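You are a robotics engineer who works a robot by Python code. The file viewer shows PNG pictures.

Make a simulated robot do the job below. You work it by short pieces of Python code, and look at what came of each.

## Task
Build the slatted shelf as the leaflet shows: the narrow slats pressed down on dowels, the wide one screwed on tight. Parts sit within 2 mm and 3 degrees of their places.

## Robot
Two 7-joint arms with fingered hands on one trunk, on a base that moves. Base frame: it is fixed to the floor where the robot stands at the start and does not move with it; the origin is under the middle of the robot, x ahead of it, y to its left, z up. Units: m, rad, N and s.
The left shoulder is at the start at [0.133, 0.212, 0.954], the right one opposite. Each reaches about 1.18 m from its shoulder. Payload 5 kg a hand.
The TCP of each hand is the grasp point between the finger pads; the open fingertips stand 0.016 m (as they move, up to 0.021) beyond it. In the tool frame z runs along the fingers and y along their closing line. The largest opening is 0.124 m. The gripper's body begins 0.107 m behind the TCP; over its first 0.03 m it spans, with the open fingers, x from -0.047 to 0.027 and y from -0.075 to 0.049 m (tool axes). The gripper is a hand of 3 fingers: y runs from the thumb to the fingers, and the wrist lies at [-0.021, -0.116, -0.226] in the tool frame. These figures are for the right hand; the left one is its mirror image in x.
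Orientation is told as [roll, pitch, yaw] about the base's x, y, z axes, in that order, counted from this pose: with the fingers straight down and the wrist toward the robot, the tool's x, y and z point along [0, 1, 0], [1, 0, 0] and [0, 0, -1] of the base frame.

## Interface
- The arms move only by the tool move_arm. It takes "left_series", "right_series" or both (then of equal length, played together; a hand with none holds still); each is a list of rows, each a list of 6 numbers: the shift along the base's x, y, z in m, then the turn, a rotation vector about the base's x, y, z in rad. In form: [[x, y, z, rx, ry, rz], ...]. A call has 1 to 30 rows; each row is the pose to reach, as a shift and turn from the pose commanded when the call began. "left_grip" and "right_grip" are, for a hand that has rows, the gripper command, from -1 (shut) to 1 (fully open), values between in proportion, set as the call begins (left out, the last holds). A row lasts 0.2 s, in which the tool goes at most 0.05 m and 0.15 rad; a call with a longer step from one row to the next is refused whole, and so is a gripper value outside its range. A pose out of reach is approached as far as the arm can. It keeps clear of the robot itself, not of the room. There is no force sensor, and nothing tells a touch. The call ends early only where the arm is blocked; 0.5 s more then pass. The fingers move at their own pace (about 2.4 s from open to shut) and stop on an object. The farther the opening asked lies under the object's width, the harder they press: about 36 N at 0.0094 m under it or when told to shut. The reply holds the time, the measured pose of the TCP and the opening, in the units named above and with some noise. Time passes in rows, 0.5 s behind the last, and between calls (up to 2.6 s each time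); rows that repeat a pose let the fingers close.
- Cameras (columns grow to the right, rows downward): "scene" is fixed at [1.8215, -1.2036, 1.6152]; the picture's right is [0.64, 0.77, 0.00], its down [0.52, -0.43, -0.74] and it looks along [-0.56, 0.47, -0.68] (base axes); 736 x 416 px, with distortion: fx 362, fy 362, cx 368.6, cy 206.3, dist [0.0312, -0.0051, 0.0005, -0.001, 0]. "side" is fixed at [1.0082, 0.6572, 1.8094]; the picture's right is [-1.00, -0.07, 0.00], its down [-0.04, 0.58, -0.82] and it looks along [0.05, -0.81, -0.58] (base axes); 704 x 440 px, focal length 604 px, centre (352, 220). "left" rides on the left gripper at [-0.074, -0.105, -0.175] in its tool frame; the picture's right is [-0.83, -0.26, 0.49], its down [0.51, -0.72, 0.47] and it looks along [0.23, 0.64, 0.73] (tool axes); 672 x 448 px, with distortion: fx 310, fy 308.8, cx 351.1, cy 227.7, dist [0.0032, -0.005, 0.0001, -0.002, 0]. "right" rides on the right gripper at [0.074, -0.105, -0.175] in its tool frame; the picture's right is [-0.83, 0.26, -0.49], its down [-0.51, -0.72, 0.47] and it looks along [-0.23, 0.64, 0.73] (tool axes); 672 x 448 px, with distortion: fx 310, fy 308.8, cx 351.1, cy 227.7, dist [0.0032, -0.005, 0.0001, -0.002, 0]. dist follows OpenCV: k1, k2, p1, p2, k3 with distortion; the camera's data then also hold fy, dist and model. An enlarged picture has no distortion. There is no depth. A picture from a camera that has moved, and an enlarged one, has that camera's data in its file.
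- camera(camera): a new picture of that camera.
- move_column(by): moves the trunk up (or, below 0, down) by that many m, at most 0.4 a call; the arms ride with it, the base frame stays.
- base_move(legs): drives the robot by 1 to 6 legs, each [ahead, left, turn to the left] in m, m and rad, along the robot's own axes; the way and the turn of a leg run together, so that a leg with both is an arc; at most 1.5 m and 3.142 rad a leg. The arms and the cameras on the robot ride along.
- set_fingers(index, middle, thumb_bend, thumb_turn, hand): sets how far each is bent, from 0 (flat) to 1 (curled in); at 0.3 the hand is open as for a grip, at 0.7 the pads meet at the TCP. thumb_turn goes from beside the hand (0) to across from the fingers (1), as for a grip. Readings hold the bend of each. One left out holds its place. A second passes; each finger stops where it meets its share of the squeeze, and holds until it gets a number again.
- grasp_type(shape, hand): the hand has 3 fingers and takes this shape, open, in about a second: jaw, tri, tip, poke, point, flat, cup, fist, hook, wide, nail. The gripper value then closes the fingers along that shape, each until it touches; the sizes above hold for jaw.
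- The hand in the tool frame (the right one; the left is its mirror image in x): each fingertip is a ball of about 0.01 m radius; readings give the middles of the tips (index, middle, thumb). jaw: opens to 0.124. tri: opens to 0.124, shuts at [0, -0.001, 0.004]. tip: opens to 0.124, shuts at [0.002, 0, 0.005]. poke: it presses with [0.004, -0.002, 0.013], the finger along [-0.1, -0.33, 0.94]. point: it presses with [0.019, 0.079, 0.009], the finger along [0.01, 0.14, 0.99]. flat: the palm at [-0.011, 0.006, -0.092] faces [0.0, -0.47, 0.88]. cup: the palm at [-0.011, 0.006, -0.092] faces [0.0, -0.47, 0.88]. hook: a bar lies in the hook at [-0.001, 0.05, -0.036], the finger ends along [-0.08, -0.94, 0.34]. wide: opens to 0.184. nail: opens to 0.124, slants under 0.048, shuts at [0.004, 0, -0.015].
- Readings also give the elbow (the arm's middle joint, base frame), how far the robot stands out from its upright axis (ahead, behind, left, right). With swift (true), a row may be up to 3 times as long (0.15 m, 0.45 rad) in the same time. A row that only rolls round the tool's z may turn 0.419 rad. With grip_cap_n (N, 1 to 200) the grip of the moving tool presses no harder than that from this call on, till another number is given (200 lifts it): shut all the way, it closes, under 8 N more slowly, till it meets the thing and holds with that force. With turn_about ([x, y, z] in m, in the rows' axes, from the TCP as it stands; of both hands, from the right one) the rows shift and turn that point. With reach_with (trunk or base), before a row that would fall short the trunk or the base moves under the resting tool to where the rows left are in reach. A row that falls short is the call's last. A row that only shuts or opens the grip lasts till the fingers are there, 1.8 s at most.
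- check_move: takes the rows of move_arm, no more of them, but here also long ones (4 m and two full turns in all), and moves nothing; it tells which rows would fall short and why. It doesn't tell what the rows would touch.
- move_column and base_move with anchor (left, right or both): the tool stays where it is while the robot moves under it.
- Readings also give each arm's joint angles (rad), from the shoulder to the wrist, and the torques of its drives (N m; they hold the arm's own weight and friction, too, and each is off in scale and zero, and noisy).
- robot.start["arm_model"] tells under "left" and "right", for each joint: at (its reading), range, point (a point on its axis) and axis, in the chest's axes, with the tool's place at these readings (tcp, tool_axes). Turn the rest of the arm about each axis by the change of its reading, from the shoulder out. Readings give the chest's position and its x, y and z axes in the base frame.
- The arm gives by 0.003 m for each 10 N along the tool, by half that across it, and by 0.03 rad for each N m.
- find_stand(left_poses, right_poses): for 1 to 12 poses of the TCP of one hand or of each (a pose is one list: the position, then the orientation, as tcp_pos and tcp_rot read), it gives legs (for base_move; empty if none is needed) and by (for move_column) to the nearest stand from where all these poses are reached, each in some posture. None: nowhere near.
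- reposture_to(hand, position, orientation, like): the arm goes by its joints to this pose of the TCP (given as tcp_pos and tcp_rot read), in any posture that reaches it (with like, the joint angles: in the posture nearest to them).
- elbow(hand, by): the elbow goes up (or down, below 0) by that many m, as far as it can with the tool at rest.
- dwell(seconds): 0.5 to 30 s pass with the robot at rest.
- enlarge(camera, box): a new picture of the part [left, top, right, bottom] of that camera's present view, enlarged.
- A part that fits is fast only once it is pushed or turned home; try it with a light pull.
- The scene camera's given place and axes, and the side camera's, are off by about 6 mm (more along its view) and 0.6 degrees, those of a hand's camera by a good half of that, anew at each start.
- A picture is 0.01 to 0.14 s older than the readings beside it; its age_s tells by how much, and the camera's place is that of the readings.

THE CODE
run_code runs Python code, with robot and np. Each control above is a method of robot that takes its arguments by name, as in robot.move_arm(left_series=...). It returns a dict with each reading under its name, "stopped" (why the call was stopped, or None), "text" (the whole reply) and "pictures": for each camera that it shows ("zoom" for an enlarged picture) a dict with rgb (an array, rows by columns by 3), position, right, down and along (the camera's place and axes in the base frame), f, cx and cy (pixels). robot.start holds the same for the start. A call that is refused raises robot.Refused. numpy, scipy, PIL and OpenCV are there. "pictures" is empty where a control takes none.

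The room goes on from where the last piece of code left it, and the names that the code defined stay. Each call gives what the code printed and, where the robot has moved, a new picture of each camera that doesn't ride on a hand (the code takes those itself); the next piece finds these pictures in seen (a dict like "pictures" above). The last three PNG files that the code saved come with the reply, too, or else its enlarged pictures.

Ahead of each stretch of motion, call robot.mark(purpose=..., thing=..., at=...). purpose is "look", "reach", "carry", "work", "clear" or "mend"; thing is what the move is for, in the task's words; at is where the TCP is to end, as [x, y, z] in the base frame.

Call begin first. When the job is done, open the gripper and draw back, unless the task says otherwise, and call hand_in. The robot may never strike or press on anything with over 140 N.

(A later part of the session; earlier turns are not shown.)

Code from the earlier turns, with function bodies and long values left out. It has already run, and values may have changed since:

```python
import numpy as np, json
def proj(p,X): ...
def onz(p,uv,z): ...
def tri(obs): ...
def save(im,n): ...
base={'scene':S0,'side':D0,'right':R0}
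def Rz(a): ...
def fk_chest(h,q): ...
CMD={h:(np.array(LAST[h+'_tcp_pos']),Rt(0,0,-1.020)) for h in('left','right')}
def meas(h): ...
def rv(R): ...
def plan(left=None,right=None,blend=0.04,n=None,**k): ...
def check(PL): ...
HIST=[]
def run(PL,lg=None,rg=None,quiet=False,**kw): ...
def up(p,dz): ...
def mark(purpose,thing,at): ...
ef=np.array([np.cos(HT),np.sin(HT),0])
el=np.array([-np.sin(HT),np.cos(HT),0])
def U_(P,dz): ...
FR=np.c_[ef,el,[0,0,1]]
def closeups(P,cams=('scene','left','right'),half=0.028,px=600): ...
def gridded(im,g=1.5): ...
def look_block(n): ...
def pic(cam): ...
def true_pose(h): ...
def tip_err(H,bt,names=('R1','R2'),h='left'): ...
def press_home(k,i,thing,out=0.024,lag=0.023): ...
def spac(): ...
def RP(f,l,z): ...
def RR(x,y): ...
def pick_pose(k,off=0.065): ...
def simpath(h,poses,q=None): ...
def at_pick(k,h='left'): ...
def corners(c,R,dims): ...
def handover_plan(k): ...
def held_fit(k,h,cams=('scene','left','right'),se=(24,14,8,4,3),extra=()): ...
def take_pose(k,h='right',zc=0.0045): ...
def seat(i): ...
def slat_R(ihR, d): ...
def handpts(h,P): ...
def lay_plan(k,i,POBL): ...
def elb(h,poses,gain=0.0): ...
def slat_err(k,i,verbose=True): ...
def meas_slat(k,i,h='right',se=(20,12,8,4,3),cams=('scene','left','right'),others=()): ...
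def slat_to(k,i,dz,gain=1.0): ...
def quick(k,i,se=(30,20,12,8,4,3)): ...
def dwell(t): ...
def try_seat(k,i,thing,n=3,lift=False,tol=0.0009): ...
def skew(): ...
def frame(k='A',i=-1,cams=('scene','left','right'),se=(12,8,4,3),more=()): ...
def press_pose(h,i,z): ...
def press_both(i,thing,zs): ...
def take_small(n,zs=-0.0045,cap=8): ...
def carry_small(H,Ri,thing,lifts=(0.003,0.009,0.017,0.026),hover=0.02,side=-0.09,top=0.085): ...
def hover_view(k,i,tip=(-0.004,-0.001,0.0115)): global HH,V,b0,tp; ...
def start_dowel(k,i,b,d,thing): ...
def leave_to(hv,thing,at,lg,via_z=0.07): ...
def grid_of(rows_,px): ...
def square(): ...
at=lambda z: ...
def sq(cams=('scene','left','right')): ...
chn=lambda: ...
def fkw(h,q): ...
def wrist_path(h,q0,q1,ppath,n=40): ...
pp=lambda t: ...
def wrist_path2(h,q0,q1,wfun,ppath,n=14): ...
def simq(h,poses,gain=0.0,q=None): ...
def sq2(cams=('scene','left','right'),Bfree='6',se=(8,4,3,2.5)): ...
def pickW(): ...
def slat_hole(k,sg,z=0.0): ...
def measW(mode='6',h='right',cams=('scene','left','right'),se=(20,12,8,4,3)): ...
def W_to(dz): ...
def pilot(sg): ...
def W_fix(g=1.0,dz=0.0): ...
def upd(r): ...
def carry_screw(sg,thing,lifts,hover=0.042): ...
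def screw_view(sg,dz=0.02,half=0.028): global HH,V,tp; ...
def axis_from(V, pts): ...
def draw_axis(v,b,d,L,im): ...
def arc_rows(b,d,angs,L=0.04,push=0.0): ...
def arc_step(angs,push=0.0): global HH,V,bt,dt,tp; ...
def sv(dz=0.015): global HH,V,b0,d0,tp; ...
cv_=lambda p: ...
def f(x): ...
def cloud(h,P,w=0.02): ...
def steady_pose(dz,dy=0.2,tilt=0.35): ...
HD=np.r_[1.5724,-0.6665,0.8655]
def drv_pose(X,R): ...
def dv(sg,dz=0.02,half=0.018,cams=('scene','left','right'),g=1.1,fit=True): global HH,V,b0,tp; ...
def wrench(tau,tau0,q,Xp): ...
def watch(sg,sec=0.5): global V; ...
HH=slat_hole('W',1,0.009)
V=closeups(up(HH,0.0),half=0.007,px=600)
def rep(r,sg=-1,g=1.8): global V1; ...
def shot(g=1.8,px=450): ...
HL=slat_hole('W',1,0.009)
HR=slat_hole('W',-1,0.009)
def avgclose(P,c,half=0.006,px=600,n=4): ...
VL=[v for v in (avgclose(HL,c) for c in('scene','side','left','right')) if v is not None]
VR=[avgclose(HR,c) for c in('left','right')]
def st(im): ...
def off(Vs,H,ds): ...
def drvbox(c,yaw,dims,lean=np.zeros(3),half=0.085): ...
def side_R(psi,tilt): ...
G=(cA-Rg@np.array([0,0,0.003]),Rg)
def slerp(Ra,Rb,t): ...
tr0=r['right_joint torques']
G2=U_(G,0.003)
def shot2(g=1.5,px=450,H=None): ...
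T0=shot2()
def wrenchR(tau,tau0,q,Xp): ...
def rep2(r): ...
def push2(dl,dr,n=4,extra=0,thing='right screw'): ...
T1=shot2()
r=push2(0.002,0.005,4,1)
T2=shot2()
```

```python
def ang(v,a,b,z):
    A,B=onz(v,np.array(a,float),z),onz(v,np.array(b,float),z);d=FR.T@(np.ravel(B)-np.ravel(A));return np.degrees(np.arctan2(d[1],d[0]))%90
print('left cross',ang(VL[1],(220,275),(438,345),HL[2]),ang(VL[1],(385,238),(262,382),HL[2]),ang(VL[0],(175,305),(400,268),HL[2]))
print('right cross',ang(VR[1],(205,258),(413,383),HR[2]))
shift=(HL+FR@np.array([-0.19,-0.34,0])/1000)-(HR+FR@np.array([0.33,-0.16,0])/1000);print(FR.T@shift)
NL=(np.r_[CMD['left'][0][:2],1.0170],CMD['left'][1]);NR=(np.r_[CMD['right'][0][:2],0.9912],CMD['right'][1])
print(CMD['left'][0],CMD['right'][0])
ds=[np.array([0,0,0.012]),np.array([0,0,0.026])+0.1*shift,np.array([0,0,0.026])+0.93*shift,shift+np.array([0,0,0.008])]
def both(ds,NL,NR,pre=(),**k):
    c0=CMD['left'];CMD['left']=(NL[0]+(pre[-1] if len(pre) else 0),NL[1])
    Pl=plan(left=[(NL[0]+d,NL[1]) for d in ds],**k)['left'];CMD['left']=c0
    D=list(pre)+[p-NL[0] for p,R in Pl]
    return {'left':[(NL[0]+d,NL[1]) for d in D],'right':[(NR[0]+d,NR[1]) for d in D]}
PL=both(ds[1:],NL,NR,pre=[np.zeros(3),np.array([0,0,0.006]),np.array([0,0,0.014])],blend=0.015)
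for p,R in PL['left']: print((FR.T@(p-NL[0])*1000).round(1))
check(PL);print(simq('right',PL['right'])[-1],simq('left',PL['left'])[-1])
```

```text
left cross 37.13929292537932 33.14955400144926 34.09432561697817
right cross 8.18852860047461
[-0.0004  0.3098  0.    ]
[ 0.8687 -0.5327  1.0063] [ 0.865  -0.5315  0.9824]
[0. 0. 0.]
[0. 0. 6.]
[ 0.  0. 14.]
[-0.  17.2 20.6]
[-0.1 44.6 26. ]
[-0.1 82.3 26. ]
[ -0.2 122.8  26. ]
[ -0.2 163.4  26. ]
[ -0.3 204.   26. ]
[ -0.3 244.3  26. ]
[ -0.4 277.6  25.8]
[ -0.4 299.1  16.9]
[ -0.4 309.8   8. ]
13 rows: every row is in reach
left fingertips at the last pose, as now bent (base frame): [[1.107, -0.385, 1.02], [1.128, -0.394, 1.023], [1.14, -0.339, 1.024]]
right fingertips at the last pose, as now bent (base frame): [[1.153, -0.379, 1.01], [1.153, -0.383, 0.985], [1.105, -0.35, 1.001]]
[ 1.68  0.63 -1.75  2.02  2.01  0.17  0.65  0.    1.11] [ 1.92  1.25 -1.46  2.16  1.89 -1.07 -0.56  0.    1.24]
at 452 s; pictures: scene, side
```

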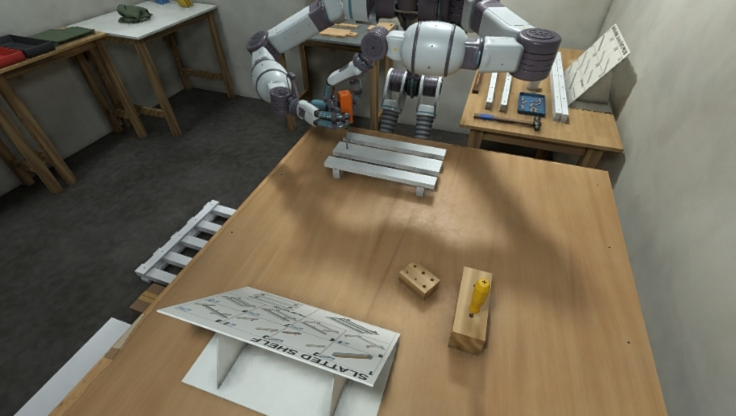

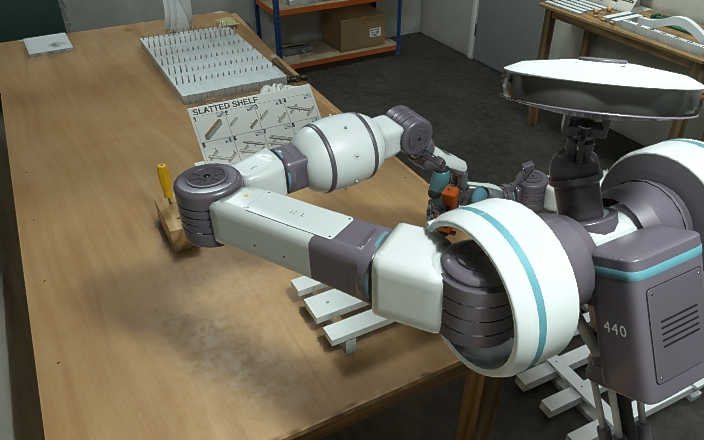

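```python
C0=HR+FR@np.array([0.33,-0.16,0])/1000
def rigid(P,d,a,C): return C+Rz(a)@(P[0]-C)+d,Rz(a)@P[1]
D=[p-NL[0] for p,R in PL['left']];A=[np.radians(27)*float(np.clip((d@el)/0.28,0,1)) for d in D]
PL2={'left':[rigid(NL,d,a,C0) for d,a in zip(D,A)],'right':[rigid(NR,d,a,C0) for d,a in zip(D,A)]}
c=check(PL2);print(simq('right',PL2['right'])[-1],simq('left',PL2['left'])[-1])
assert 'every row' in c['text']
mark('carry','screwdriver to the left screw',PL2['left'][-1][0])
r=run(PL2);t0=r['left_joint torques'];tr0=r['right_joint torques'];print(r['left_fingertips'],r['right_fingertips'])
dv(1,0.002,0.01)
```

```text
13 rows: every row is in reach
left fingertips at the last pose, as now bent (base frame): [[1.117, -0.395, 1.02], [1.141, -0.393, 1.023], [1.126, -0.338, 1.024]]
right fingertips at the last pose, as now bent (base frame): [[1.156, -0.368, 1.01], [1.157, -0.371, 0.985], [1.1, -0.364, 1.001]]
[ 1.29  0.45 -1.14  1.71  2.23 -0.77  0.22  0.    0.97] [ 1.97  1.32 -1.52  2.29  1.55 -0.96  0.06  0.    1.25]
t 455.4 rows 13 chest [0.691, -0.0634, 1.2643]
  left [ 1.1343 -0.3726  1.0255] err mm [ 0.6 -2.4  0.5] mrad [-2.9  1.6  7. ] w 0.0314 q [1.941, 1.321, -1.489, 2.295, 1.546, -0.958, 0.073] elb [1.3482, 0.1417, 1.2454]
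  right [ 1.1295 -0.3712  0.9993] err mm [-0.4 -0.4  0.1] mrad [3.  4.6 1.8] w 0.0307 q [1.278, 0.452, -1.122, 1.716, 2.208, -0.782, 0.234] elb [0.5416, -0.572, 0.9663]
[[-0.0068, 0.0299, 0.0052], [0.016, 0.0221, 0.0032], [-0.0162, -0.0268, 0.0041]] [[0.0105, 0.0255, 0.0042], [-0.0156, 0.0263, 0.0047], [0.0008, -0.0305, 0.0035]]
W hole minus pilot (fwd,left,up): right [-0.35  0.22  0.  ] left [0.11 0.22 0.  ] | slats vs rails [array([0.24, 0.  ]), array([0.32, 0.04])] B-A -0.03 180.21
pred tip [ 1.5 -1.2  2.2] lag [ 2.4 -0.6  0.4] [-5.1 -3.2  7.1] torques [27.15, 4.12, 14.41, -3.78, -1.07, 0.3, -0.14]
at 455 s; pictures: scene, side, a.png
```

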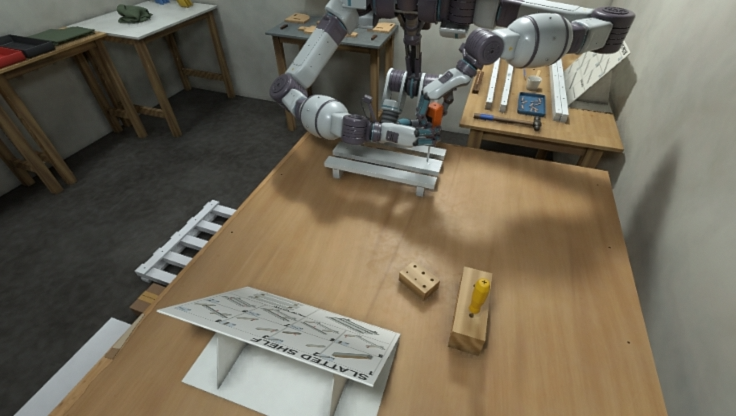

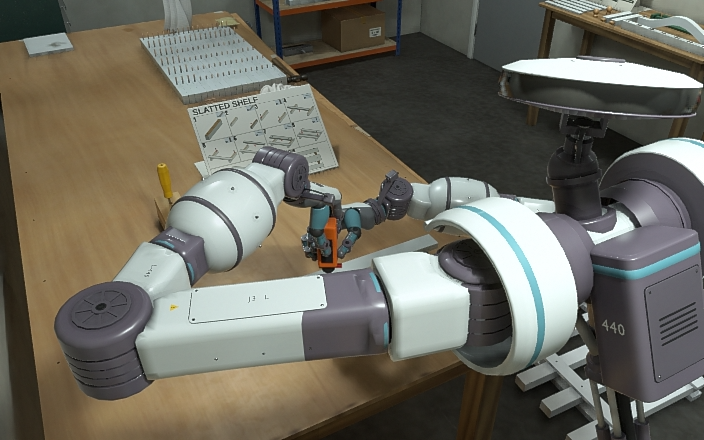

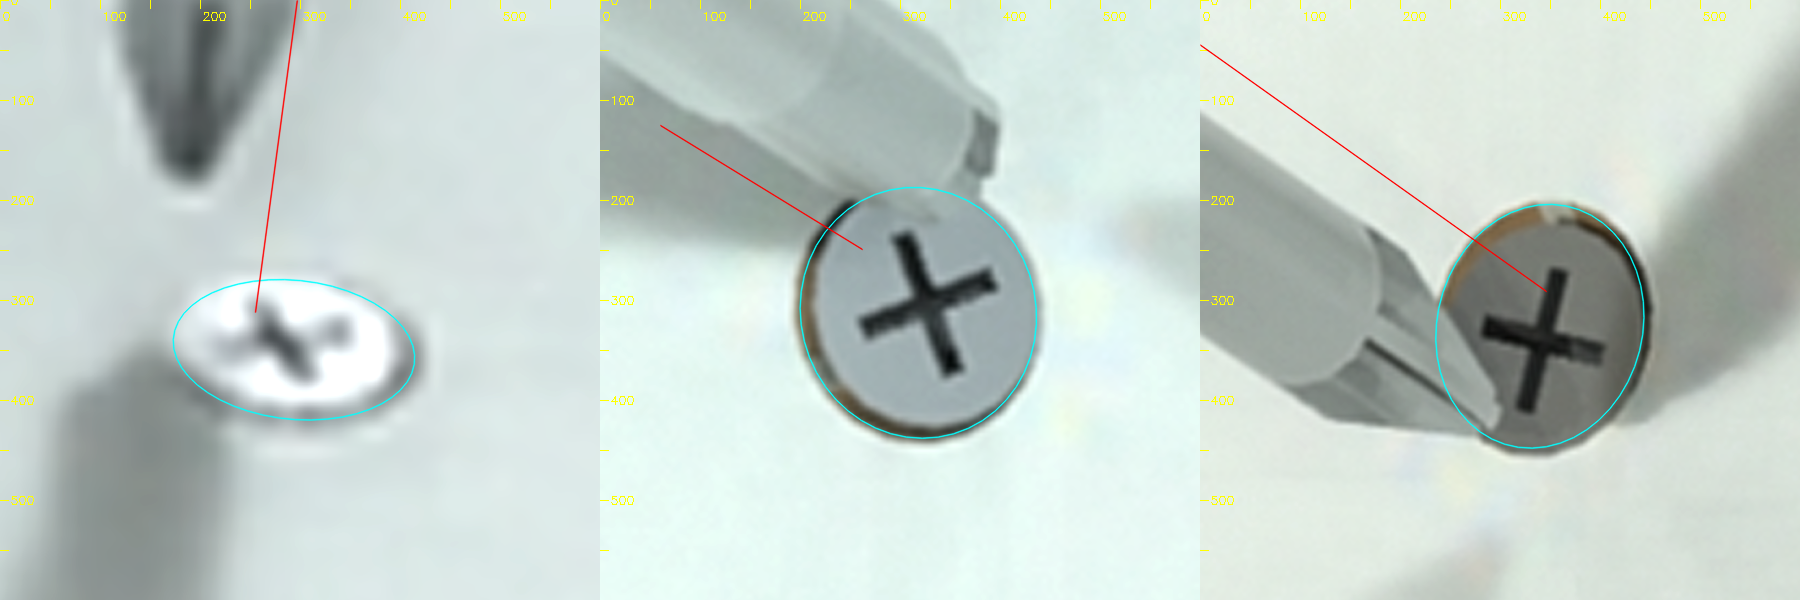

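```python
vs={v['src']:v for v in V}
HDc,res=tri([(vs['scene'],np.array([280,342.])),(vs['left'],np.array([328,303.])),(vs['right'],np.array([343,340.]))]);print('head',(FR.T@(HDc-HH)*1000).round(2),np.round(np.array(res)*1000,2))
b,res=tri([(vs['scene'],np.array([189,176.])),(vs['left'],np.array([376,182.])),(vs['right'],np.array([287,420.]))]);print('tip',(FR.T@(b-HH)*1000).round(2),np.round(np.array(res)*1000,2))
Vb=closeups(up(b,0.03),('scene','left','right'),half=0.04,px=600)
save(grid_of([[draw_axis(v,b,np.array([0,0,1.]),0.07,gridded(v['rgb'],1.0)) for v in Vb]],600),'a')
```

```text
head [-0.25 -0.44 -0.05] [0.08 0.08 0.05]
tip [-2.34 -4.34  4.21] [0.26 0.3  0.18]
at 455 s; pictures: a.png
```

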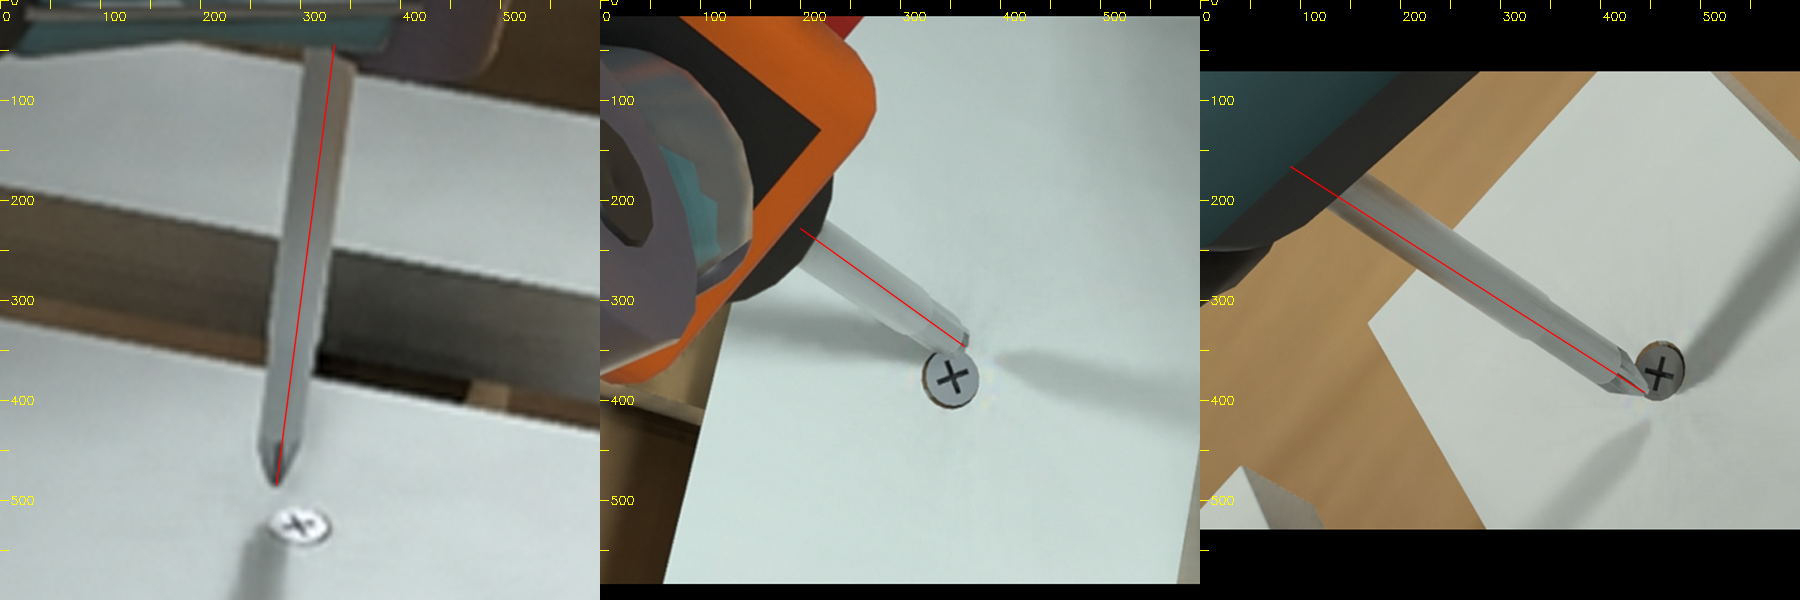

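```python
def mv2(ds):
    A,B=CMD['left'],CMD['right']
    return run({'left':[(A[0]+d,A[1]) for d in ds],'right':[(B[0]+d,B[1]) for d in ds]},quiet=True)
dl=HDc-b;dl[2]=0
r=mv2([dl*0.6+np.array([0,0,-0.0005]),dl+np.array([0,0,-0.0015]),dl+np.array([0,0,-0.003])])
dv(1,0.001,0.008)
```

```text
W hole minus pilot (fwd,left,up): right [-0.32  0.21  0.  ] left [0.13 0.21 0.  ] | slats vs rails [array([ 0.5 , -0.02]), array([0.28, 0.09])] B-A -0.02 180.14
pred tip [ 2.1  3.1 -1.2] lag [ 0.7 -0.9 -0. ] [-1.  -4.1  5.8] torques [25.94, 3.64, 14.71, -1.13, -0.35, 0.78, 0.15]
at 456 s; pictures: scene, side, a.png
```

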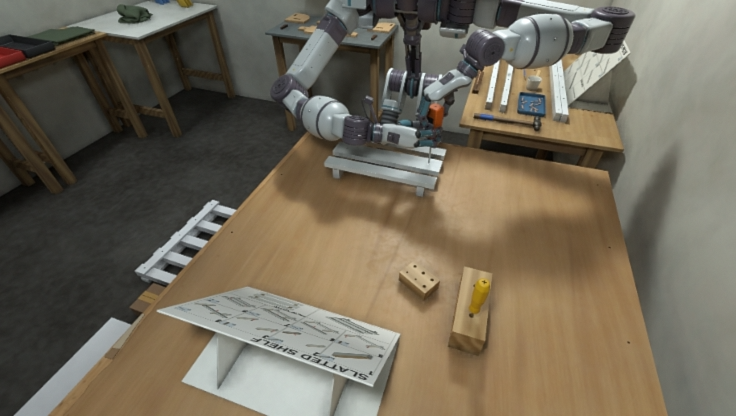

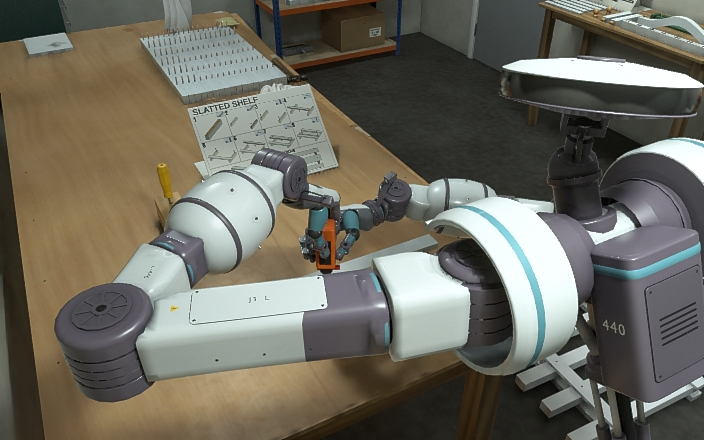

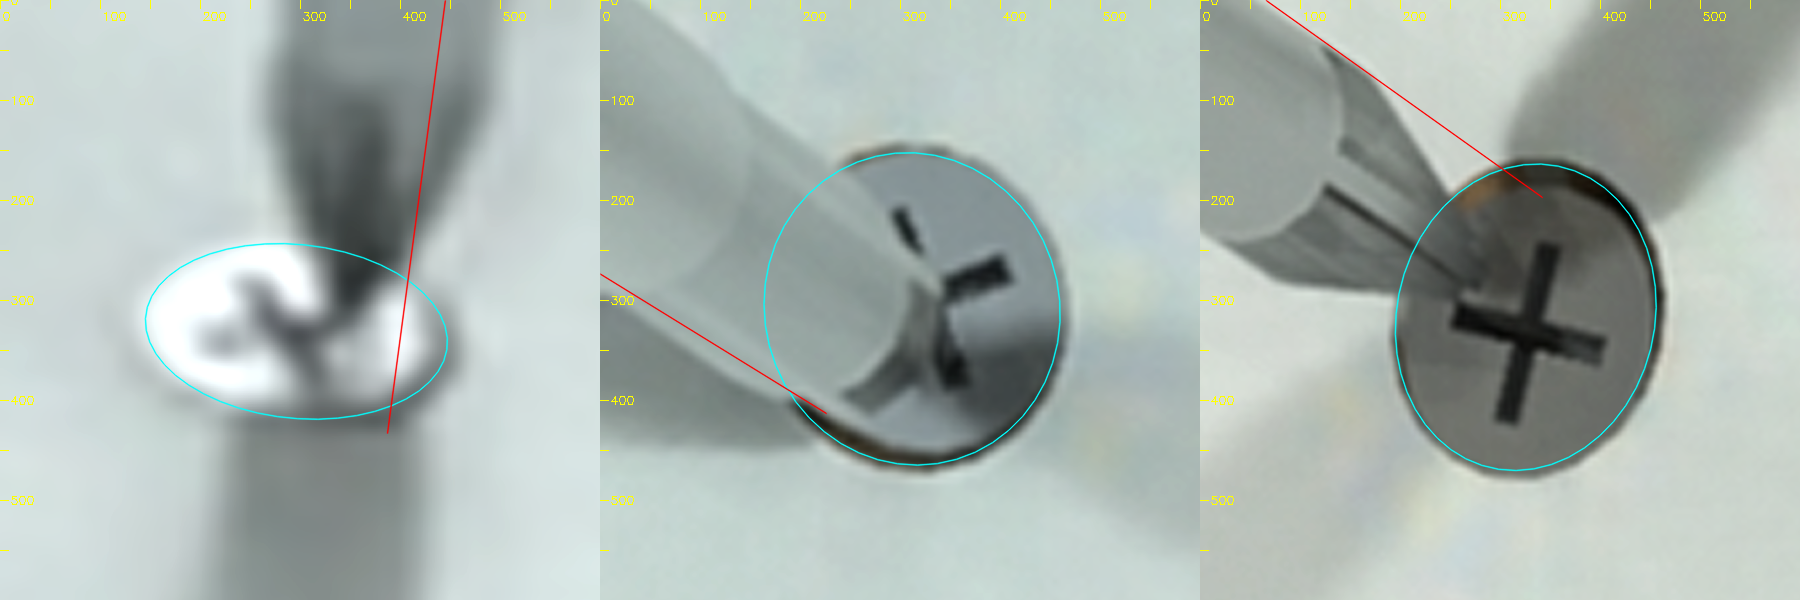

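```python
vs={v['src']:v for v in V}
HDc,res=tri([(vs['scene'],np.array([282,335.])),(vs['left'],np.array([328,298.])),(vs['right'],np.array([327,333.]))]);print('head',(FR.T@(HDc-HH)*1000).round(2),np.round(np.array(res)*1000,2))
b,res=tri([(vs['scene'],np.array([347,298.])),(vs['right'],np.array([268,275.]))]);print('tip',(FR.T@(b-HH)*1000).round(2),np.round(np.array(res)*1000,2),proj(vs['left'],b))
dl=HDc-b;dl[2]=0;print(FR.T@dl*1000)
```

```text
head [-0.26 -0.34 -0.3 ] [0.1  0.06 0.12]
tip [-0.3   1.17  1.1 ] [0.04 0.04] [[300.5842 346.3924]]
[ 0.0322 -1.5021  0.    ]
at 456 s; pictures: none, as the robot has not moved
```

```python
dl=-0.0018*el
mark('work','left screw',up(CMD['left'][0]+dl,-0.0045))
r=mv2([dl,dl+np.array([0,0,-0.001]),dl+np.array([0,0,-0.0027]),dl+np.array([0,0,-0.0045])]);rep2(r)
dv(1,0.001,0.008)
```

```text
457.7 [0.57, 0.64, 0.59, 0.94] [[-0.0068, 0.0299, 0.0052], [0.016, 0.0221, 0.0032], [-0.0178, -0.026, 0.0022]] fk z 1019.2 tcp z 1.0195 cmd 1017.5 [24.51, 2.25, 12.93, -0.37, 0.06, 0.43, 0.23] [2.13 2.94 2.93 0.17]
  right [0.59, 0.59, 0.57, 1.0] [[0.0105, 0.0255, 0.0042], [-0.0165, 0.0265, 0.0049], [0.0014, -0.0297, 0.0031]] [-0.7  0.9  1.1] [2.5 0.7 5.8] [-5.47 -5.48  3.45 -0.61]
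W hole minus pilot (fwd,left,up): right [-0.35  0.21  0.  ] left [0.1  0.21 0.  ] | slats vs rails [array([0.52, 0.07]), array([0.28, 0.07])] B-A -0.0 180.23
pred tip [ 2.3  1.3 -4.3] lag [ 0.6 -0.9  1.4] [-0.9 -5.5  6.5] torques [24.51, 2.25, 12.93, -0.37, 0.06, 0.43, 0.23]
at 458 s; pictures: scene, side, a.png
```

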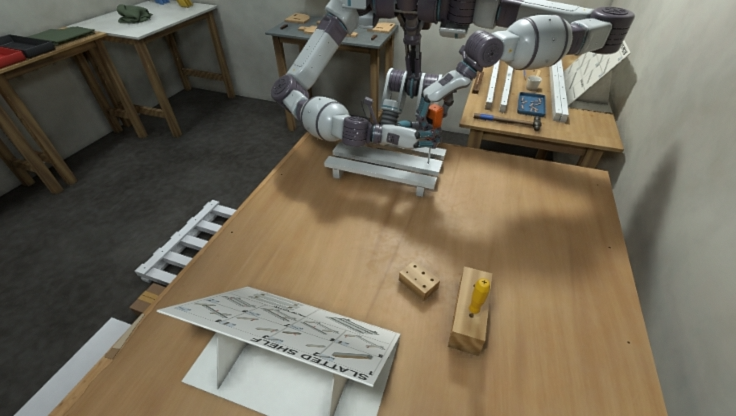

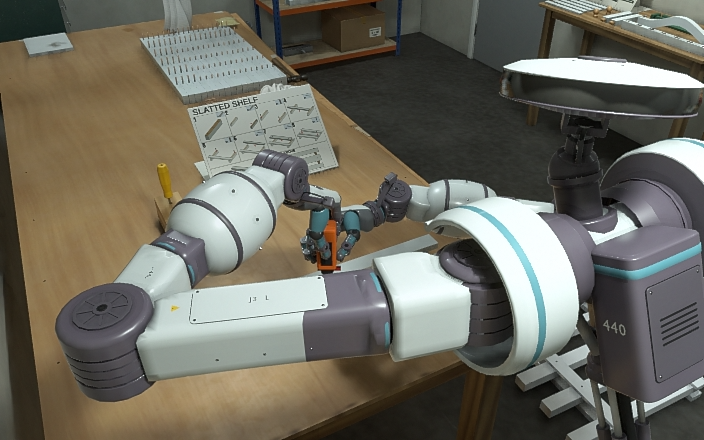

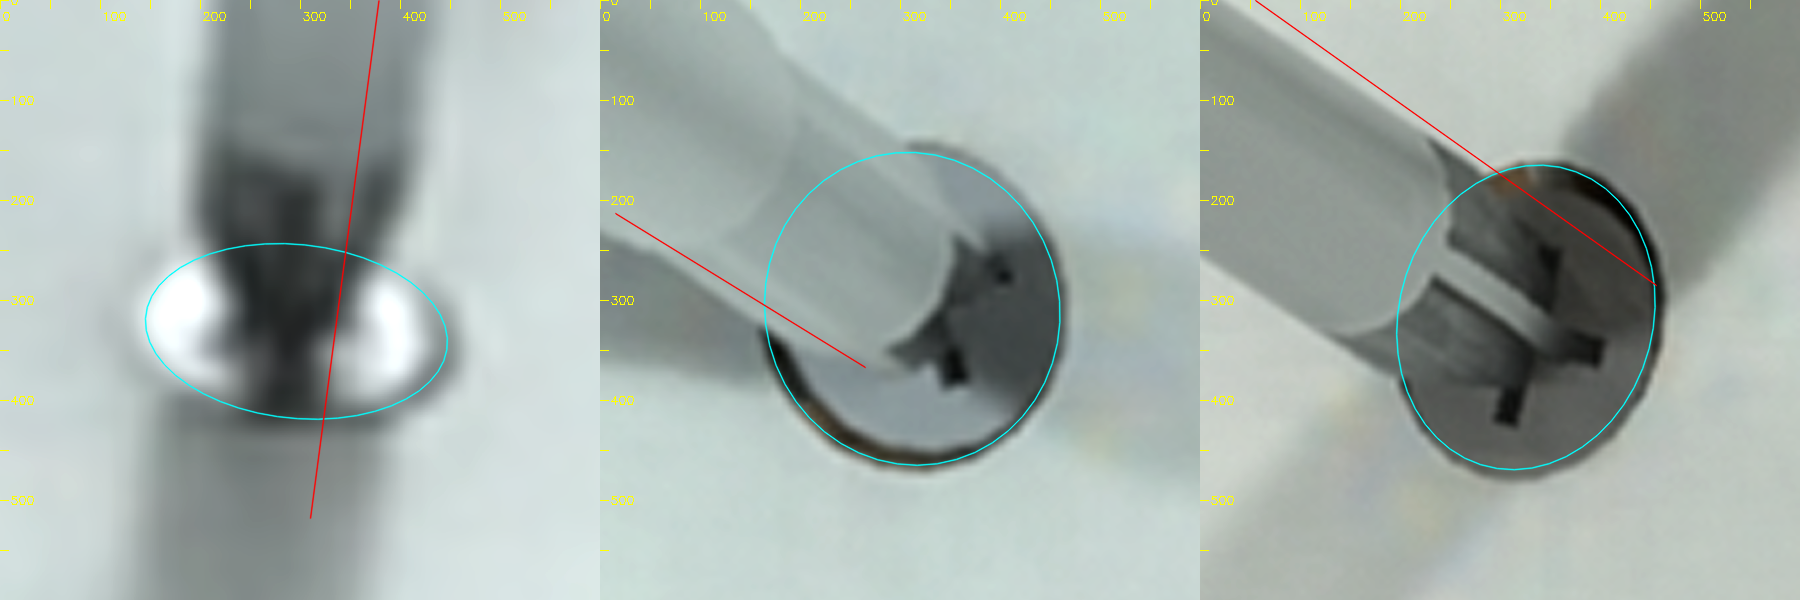

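```python
T0=shot2()
r=push2(0.009,0.0085,7,2,'left screw');print((rv(meas('left')[1]@CMD['left'][1].T)*1000).round(1))
T1=shot2();save(grid_of([T0,T1],450),'a')
```

```text
459.7 [0.57, 0.65, 0.6, 0.93] [[-0.0055, 0.0303, 0.0052], [0.0161, 0.0203, 0.0015], [-0.0196, -0.0268, 0.0029]] fk z 1017.9 tcp z 1.0177 cmd 1008.5 [17.52, -0.48, 7.36, 1.24, 0.51, -0.53, 0.14] [ 3.08  5.24 15.8   0.46]
  right [0.59, 0.58, 0.57, 1.0] [[0.0114, 0.0266, 0.0064], [-0.0155, 0.0281, 0.0053], [0.0018, -0.0297, 0.0024]] [-2.7  1.4  6.9] [  2.  -11.3  17.8] [-4.2  -6.93 20.23  0.5 ]
[-6.2 -1.4  7. ]
at 460 s; pictures: scene, side, a.png
```

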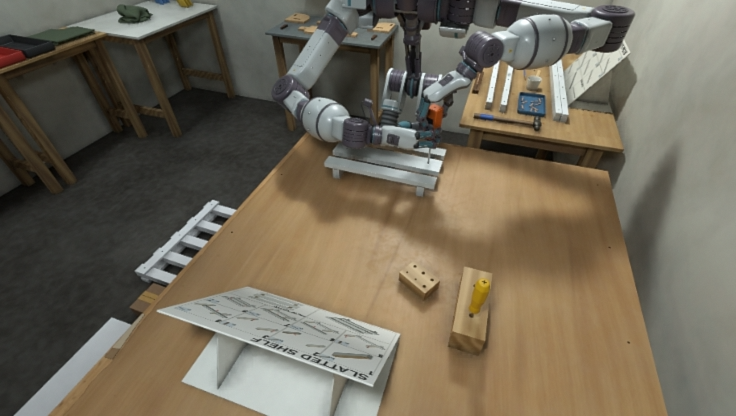

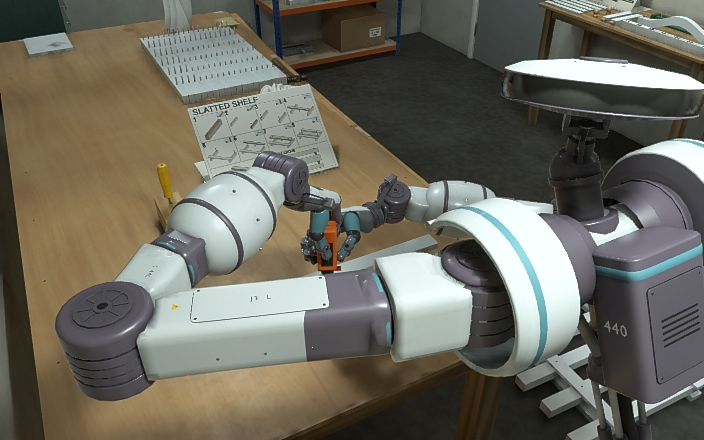

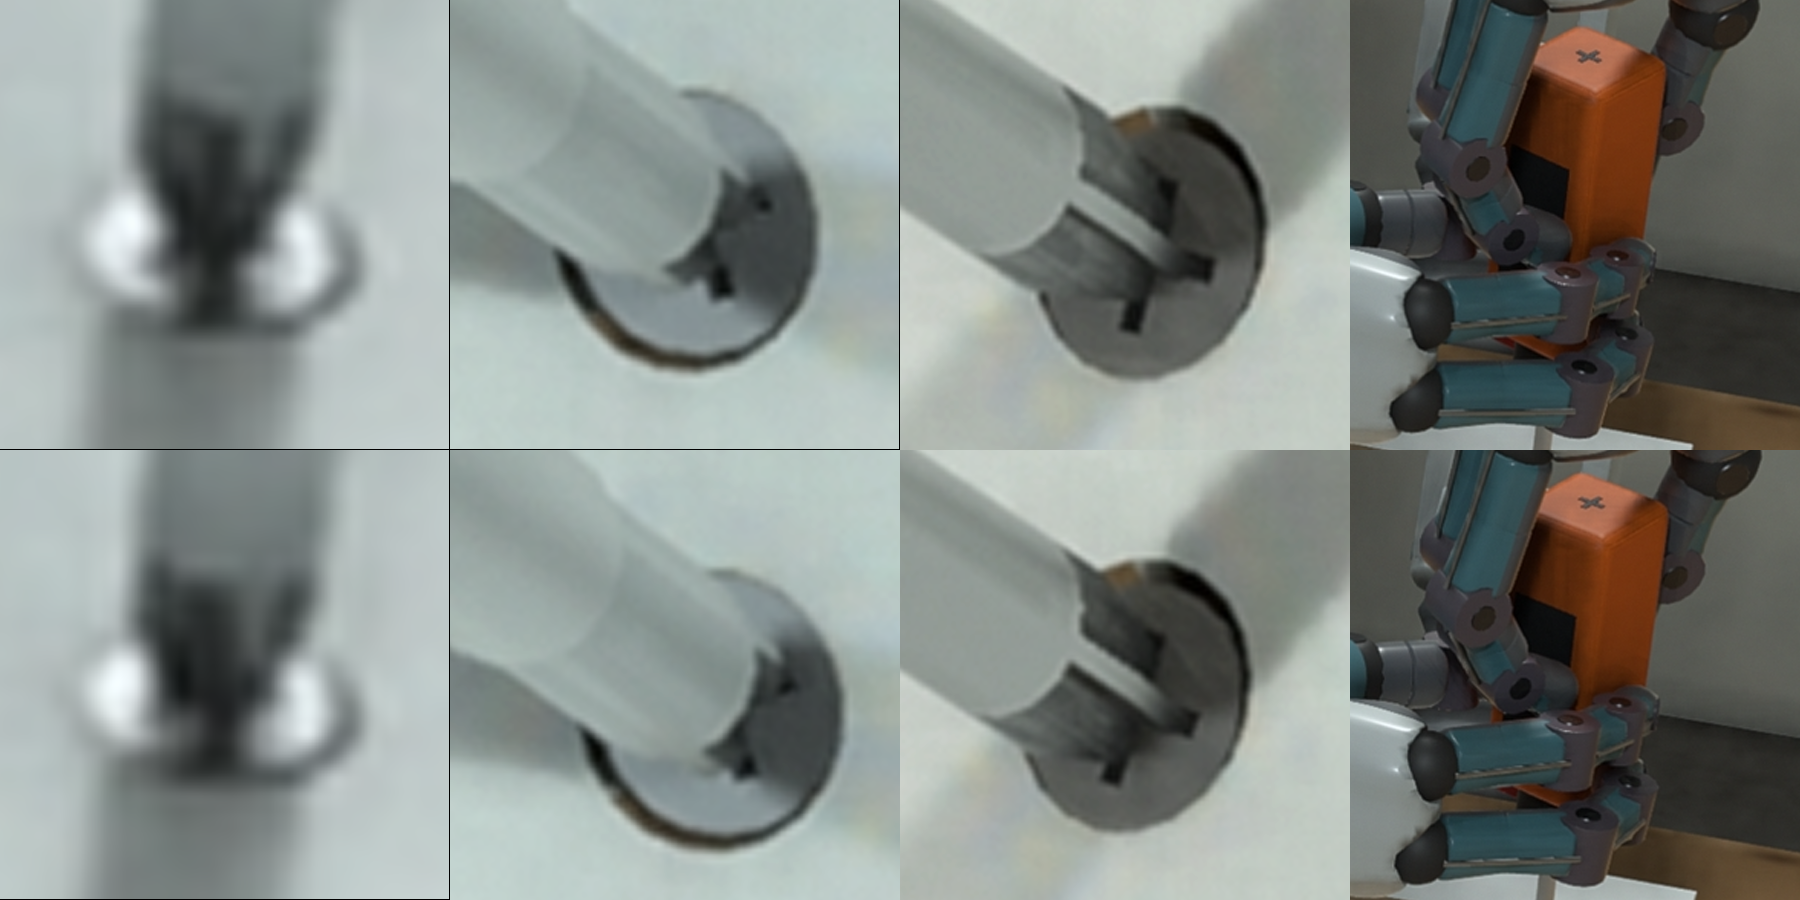

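```python
r=push2(0.003,0.002,3,1,'left screw');print((rv(meas('left')[1]@CMD['left'][1].T)*1000).round(1))
T2=shot2();save(grid_of([T1,T2],450),'a')
```

```text
460.7 [0.57, 0.65, 0.59, 0.94] [[-0.0055, 0.0303, 0.0052], [0.0145, 0.0198, 0.0027], [-0.0183, -0.0259, 0.0036]] fk z 1017.9 tcp z 1.0175 cmd 1005.5 [14.67, -0.15, 4.14, 1.07, -0.37, -0.84, -0.26] [ 0.96  5.72 24.32  0.58]
  right [0.59, 0.58, 0.57, 1.0] [[0.0111, 0.0264, 0.0063], [-0.0155, 0.0281, 0.0053], [0.0028, -0.0288, 0.0028]] [-2.5  1.3  8.4] [  1.6 -14.3  15.8] [-2.87 -6.66 22.74  0.01]
[-6.5 -2.4 12.9]
at 461 s; pictures: scene, side, a.png
```

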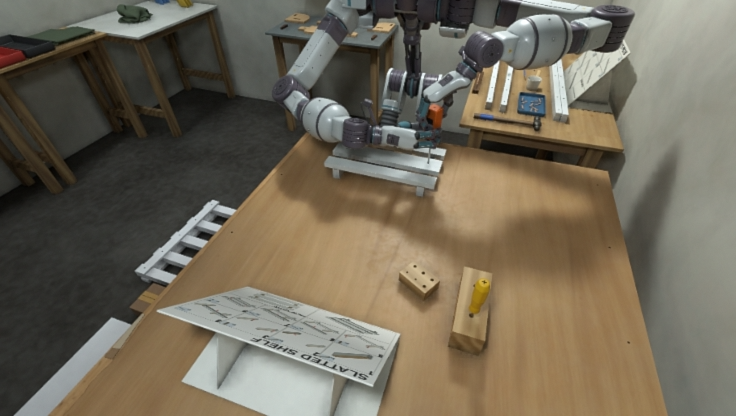

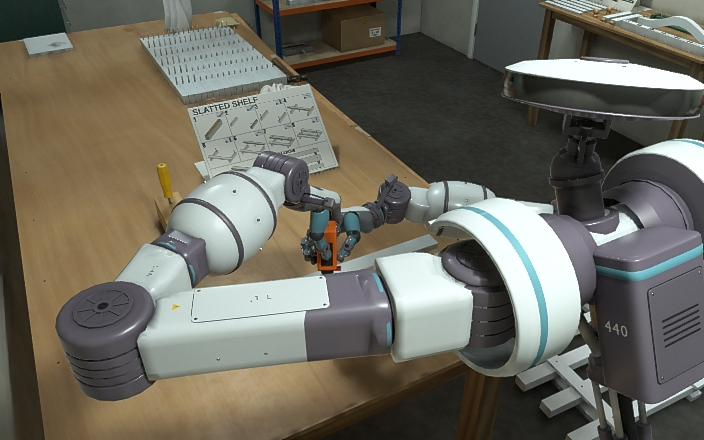

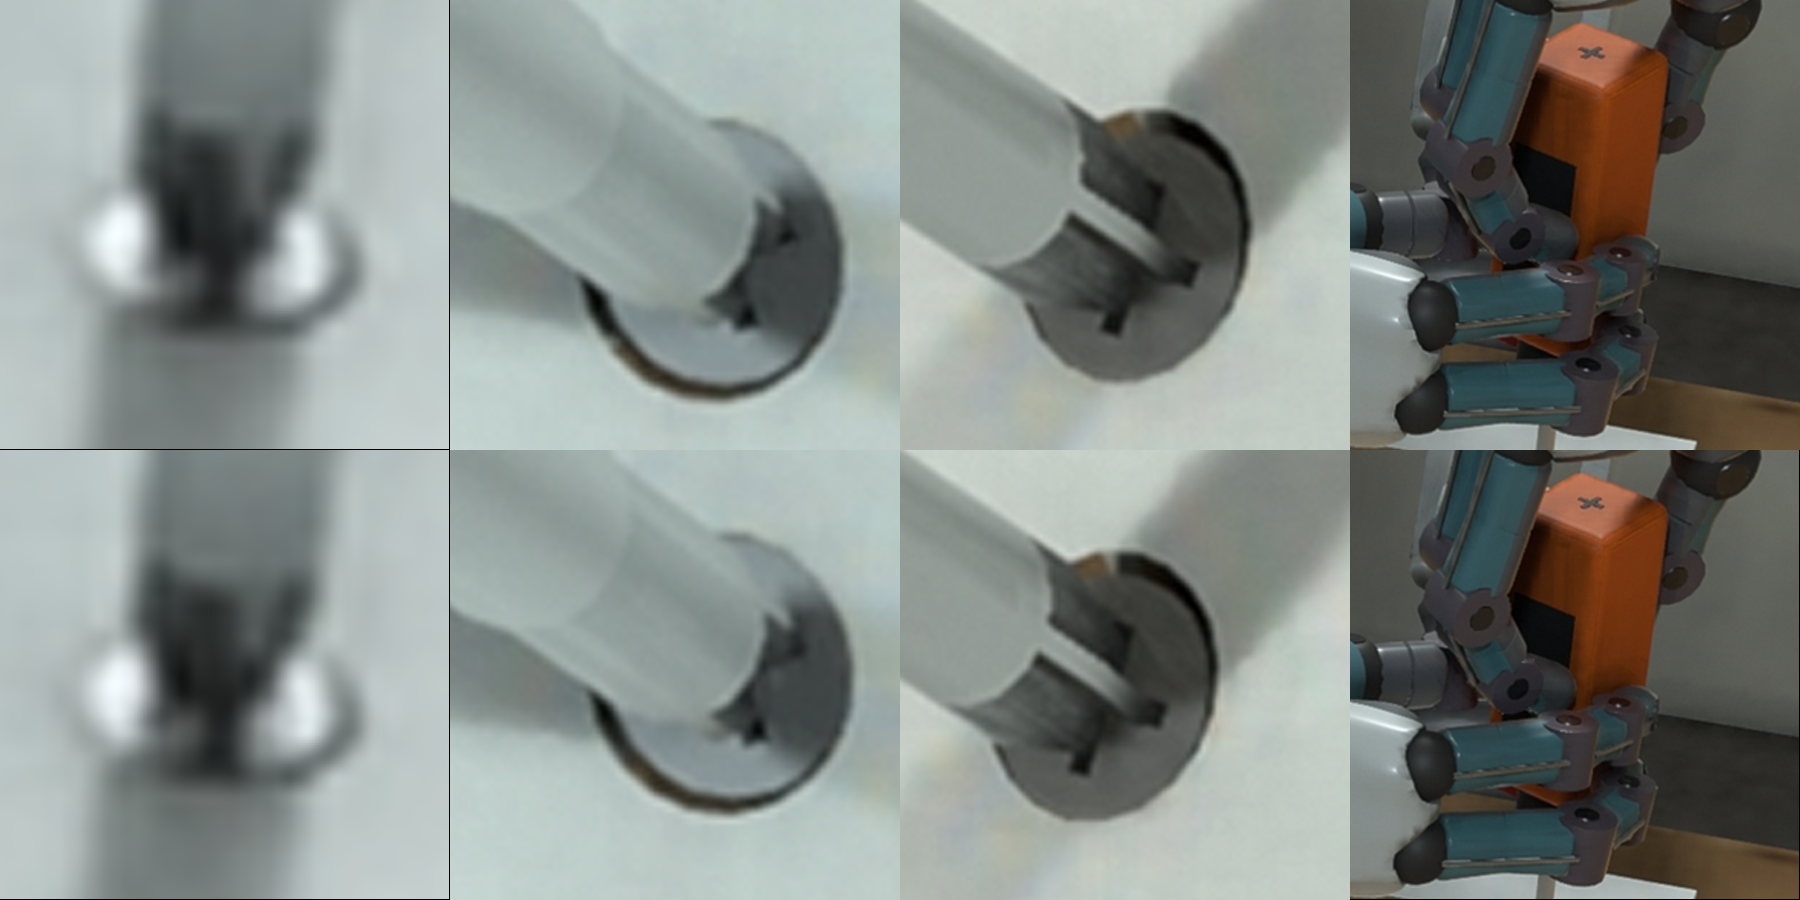

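```python
A,B=CMD['left'],CMD['right']
mark('clear','screwdriver (second hand)',B[0])
r=run({'left':[U_(A,0.006),U_(A,0.0095)],'right':[U_(B,0.006),U_(B,0.009)]},quiet=True);rep2(r)
B=CMD['right'];zr=B[1][:,2]
back=(B[0]-0.085*zr,B[1]);Rrest=side_R(118,25)
rest=(HR+0.02*ef-0.06*el+np.array([0,0,0.22]),Rrest)
PLr=plan(right=[back,rest],blend=0.03)['right']
Lc=cloud('left',meas('left'),0.02)
for P_ in PLr:
    C=cloud('right',P_,0.039);print((FR.T@(P_[0]-HL)*1000).round(0),round(1000*np.linalg.norm(C[:,None]-Lc[None],axis=2).min()))
check({'right':PLr})
```

```text
461.4 [0.57, 0.64, 0.59, 0.94] [[-0.0055, 0.0303, 0.0052], [0.0154, 0.0201, 0.0029], [-0.0168, -0.0263, 0.0033]] fk z 1019.1 tcp z 1.0182 cmd 1015.0 [22.97, 1.51, 12.46, 0.88, 0.13, 0.67, 0.07] [1.83 4.28 5.32 0.47]
  right [0.59, 0.58, 0.57, 1.0] [[0.0107, 0.0252, 0.005], [-0.0155, 0.0281, 0.0053], [0.0022, -0.0289, 0.0028]] [-1.1  1.4  1.1] [ 1.7 -5.3  9.8] [-2.85 -4.31  6.76 -0.04]
[ 19. -15. 139.] 41
[ 44. -35. 143.] 40
[ 65. -71. 151.] 48
[  59. -115.  161.] 63
[  52. -158.  171.] 87
[  46. -201.  181.] 121
[  39. -245.  191.] 162
[  32. -288.  201.] 205
[  27. -327.  210.] 244
[  22. -354.  216.] 272
[  20. -370.  220.] 289
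11 rows: every row is in reach
right fingertips at the last pose, as now bent (base frame): [[0.853, -0.584, 1.081], [0.85, -0.594, 1.058], [0.803, -0.561, 1.074]]
at 461 s; pictures: scene, side
```

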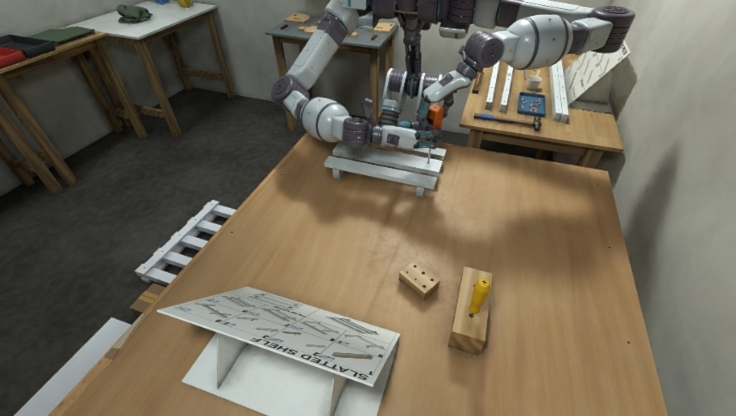

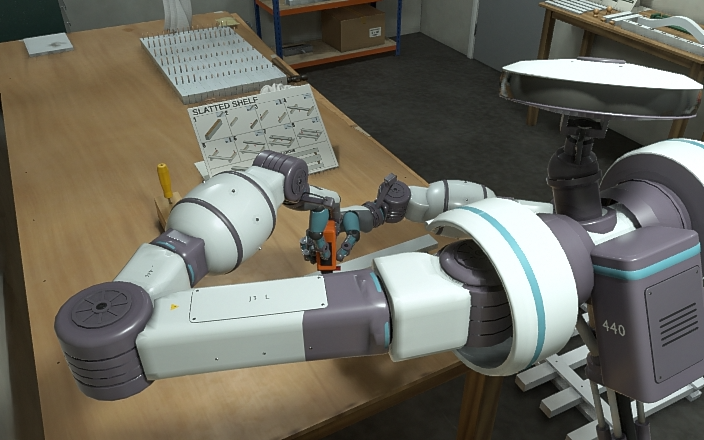

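```python
pm,Rm=meas('left');A=CMD['left']
BT=A[1].T@(HL+FR@np.array([-0.25,-0.4,-2.8])/1000-np.r_[A[0][:2],1.0186]);print(BT*1000)
RB2=Rz(0.335)@A[1]
hov=drv_pose(up(HD,0.022),RB2)
pre=[U_(A,0.008),U_(A,0.02)]
CMD['left']=pre[-1]
Pl=plan(left=[(up(A[0],0.062)+0.03*ef,A[1]),U_(hov,0.022),hov],blend=0.03)['left'];CMD['left']=A
Pl=[A]*7+pre+Pl;Pr=[B]*4+PLr
n=max(len(Pl),len(Pr));Pl+=[Pl[-1]]*(n-len(Pl));Pr+=[Pr[-1]]*(n-len(Pr))
for p,R in Pl[6:]: print((FR.T@(p+R@BT-HD)*1000).round(0))
c=check({'left':Pl,'right':Pr});print(simq('left',Pl)[::4])
```

```text
[ -0.1909   2.8588 167.8957]
[-484. -220.  -18.]
[-484. -220.  -10.]
[-484. -220.    2.]
[-472. -220.   18.]
[-450. -216.   39.]
[-412. -200.   44.]
[-373. -181.   44.]
[-333. -162.   44.]
[-294. -143.   44.]
[-255. -123.   44.]
[-215. -104.   44.]
[-176.  -85.   44.]
[-137.  -66.   44.]
[-97. -47.  44.]
[-58. -28.  44.]
[-24. -12.  44.]
[-1. -1. 37.]
[ 0.  0. 22.]
24 rows: left hand would fall short: row 23, 24 (row 23: the arm is stretched; short by 0.017 m and 0.017 rad; no clear posture reaches the last pose from here; it does with the base 0.1 m ahead and 0.0 to the left; it does with the tool turned by [-0.017, -0.524, -0.017] rad about the base axes; with reach_with the robot looks for a place from which the rows are in reach)
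left fingertips at the last pose, as now bent (base frame): [[1.57, -0.697, 1.05], [1.591, -0.689, 1.052], [1.562, -0.641, 1.054]]
right fingertips at the last pose, as now bent (base frame): [[0.853, -0.584, 1.081], [0.85, -0.594, 1.058], [0.803, -0.561, 1.074]]
[[ 1.96  1.32 -1.54  2.29  1.54 -0.94  0.06  0.    1.25]
 [ 1.96  1.32 -1.54  2.29  1.54 -0.94  0.06  0.    1.25]
 [ 1.99  1.32 -1.52  2.29  1.58 -0.97  0.06  0.    1.25]
 [ 2.04  1.21 -1.48  2.    1.69 -1.04 -0.08  0.    1.26]
 [ 2.03  1.03 -1.47  1.51  1.76 -1.08 -0.29  0.    1.26]
 [ 2.03  0.7  -1.44  0.78  1.84 -1.16 -0.61  0.    1.26]]
at 461 s; pictures: scene, side
```

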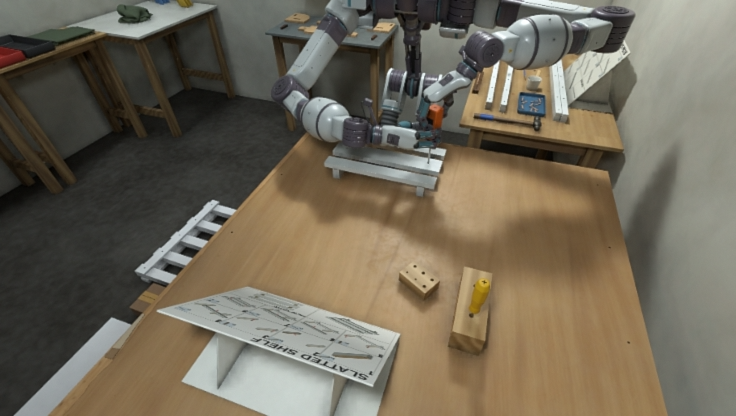

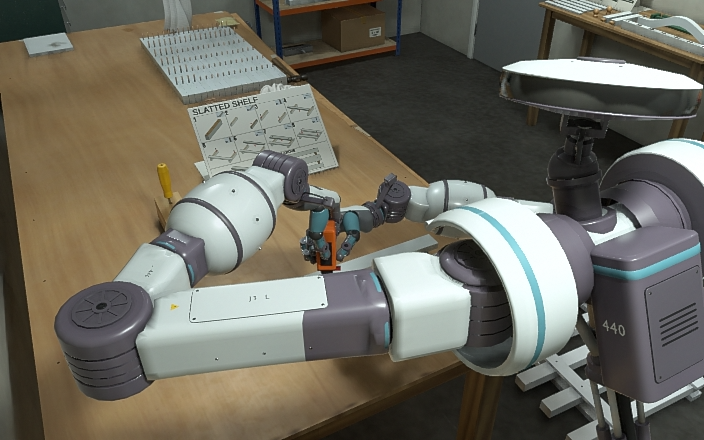

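```python
for off_ in (-0.45,-0.35,-0.25,-0.15,0):
    R_=Rz(off_+0.929)@A[1];h_=drv_pose(up(HD,0.022),R_);s_=drv_pose(up(HD,-0.064),R_)
    CMD['left']=pre[-1];P_=plan(left=[(up(A[0],0.062)+0.03*ef,A[1]),U_(h_,0.02),h_,s_],blend=0.03)['left'];CMD['left']=A
    print(off_);check({'left':pre+P_});o=simq('left',pre+P_);print(o[:,3].min(),o[-1])
for L,C in HIST[-24:-17]: print(L['clock'],L['left_joint angles'],L['chest position'])
Vy=closeups(up(HD,0.08)+0.04*ef,('scene','side'),half=0.09,px=620);save(grid_of([[gridded(v['rgb'],1.2) for v in Vy]],620),'a')
```

```text
-0.45
19 rows: left hand would fall short: row 17 (row 17: the arm is stretched; short by 0.017 m and 0.0 rad; another posture of the arm reaches the last pose; with reach_with the robot looks for a place from which the rows are in reach)
left fingertips at the last pose, as now bent (base frame): [[1.575, -0.697, 0.964], [1.594, -0.686, 0.966], [1.558, -0.642, 0.968]]
0.16 [ 1.94  0.41 -1.38  0.16  1.86 -1.07 -0.81  0.    1.22]
-0.35
19 rows: every row is in reach
left fingertips at the last pose, as now bent (base frame): [[1.578, -0.696, 0.964], [1.596, -0.683, 0.966], [1.556, -0.644, 0.968]]
0.43 [ 1.92  0.53 -1.42  0.43  1.78 -0.99 -0.54  0.    1.22]
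-0.25
19 rows: every row is in reach
left fingertips at the last pose, as now bent (base frame): [[1.581, -0.696, 0.964], [1.598, -0.681, 0.966], [1.554, -0.646, 0.968]]
0.55 [ 1.92  0.58 -1.45  0.55  1.7  -0.94 -0.34  0.    1.22]
-0.15
19 rows: every row is in reach
left fingertips at the last pose, as now bent (base frame): [[1.583, -0.695, 0.964], [1.599, -0.678, 0.966], [1.552, -0.647, 0.968]]
0.63 [ 1.93  0.61 -1.48  0.63  1.61 -0.91 -0.15  0.    1.22]
0
19 rows: every row is in reach
left fingertips at the last pose, as now bent (base frame): [[1.588, -0.693, 0.964], [1.601, -0.674, 0.966], [1.549, -0.651, 0.968]]
0.72 [ 1.94  0.64 -1.52  0.72  1.49 -0.89  0.12  0.    1.22]
392.1 [1.934, 1.288, -1.429, 2.192, 1.904, -1.063, -0.559] [0.6897, -0.0622, 1.2627]
393.3 [1.929, 1.288, -1.428, 2.197, 1.895, -1.056, -0.552] [0.6904, -0.0624, 1.261]
404.0 [1.916, 1.288, -1.431, 2.199, 1.881, -1.044, -0.548] [0.6903, -0.0624, 1.2609]
410.1 [1.899, 1.286, -1.435, 2.201, 1.864, -1.035, -0.546] [0.6903, -0.0623, 1.2618]
414.7 [1.892, 1.286, -1.438, 2.199, 1.862, -1.028, -0.55] [0.6904, -0.0625, 1.2618]
417.6 [1.89, 1.286, -1.438, 2.197, 1.861, -1.025, -0.55] [0.6906, -0.0625, 1.2617]
420.9 [2.025, 0.623, -1.497, 2.142, 1.52, -0.995, 0.155] [0.6896, -0.0641, 1.2626]
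at 461 s; pictures: scene, side, a.png
```

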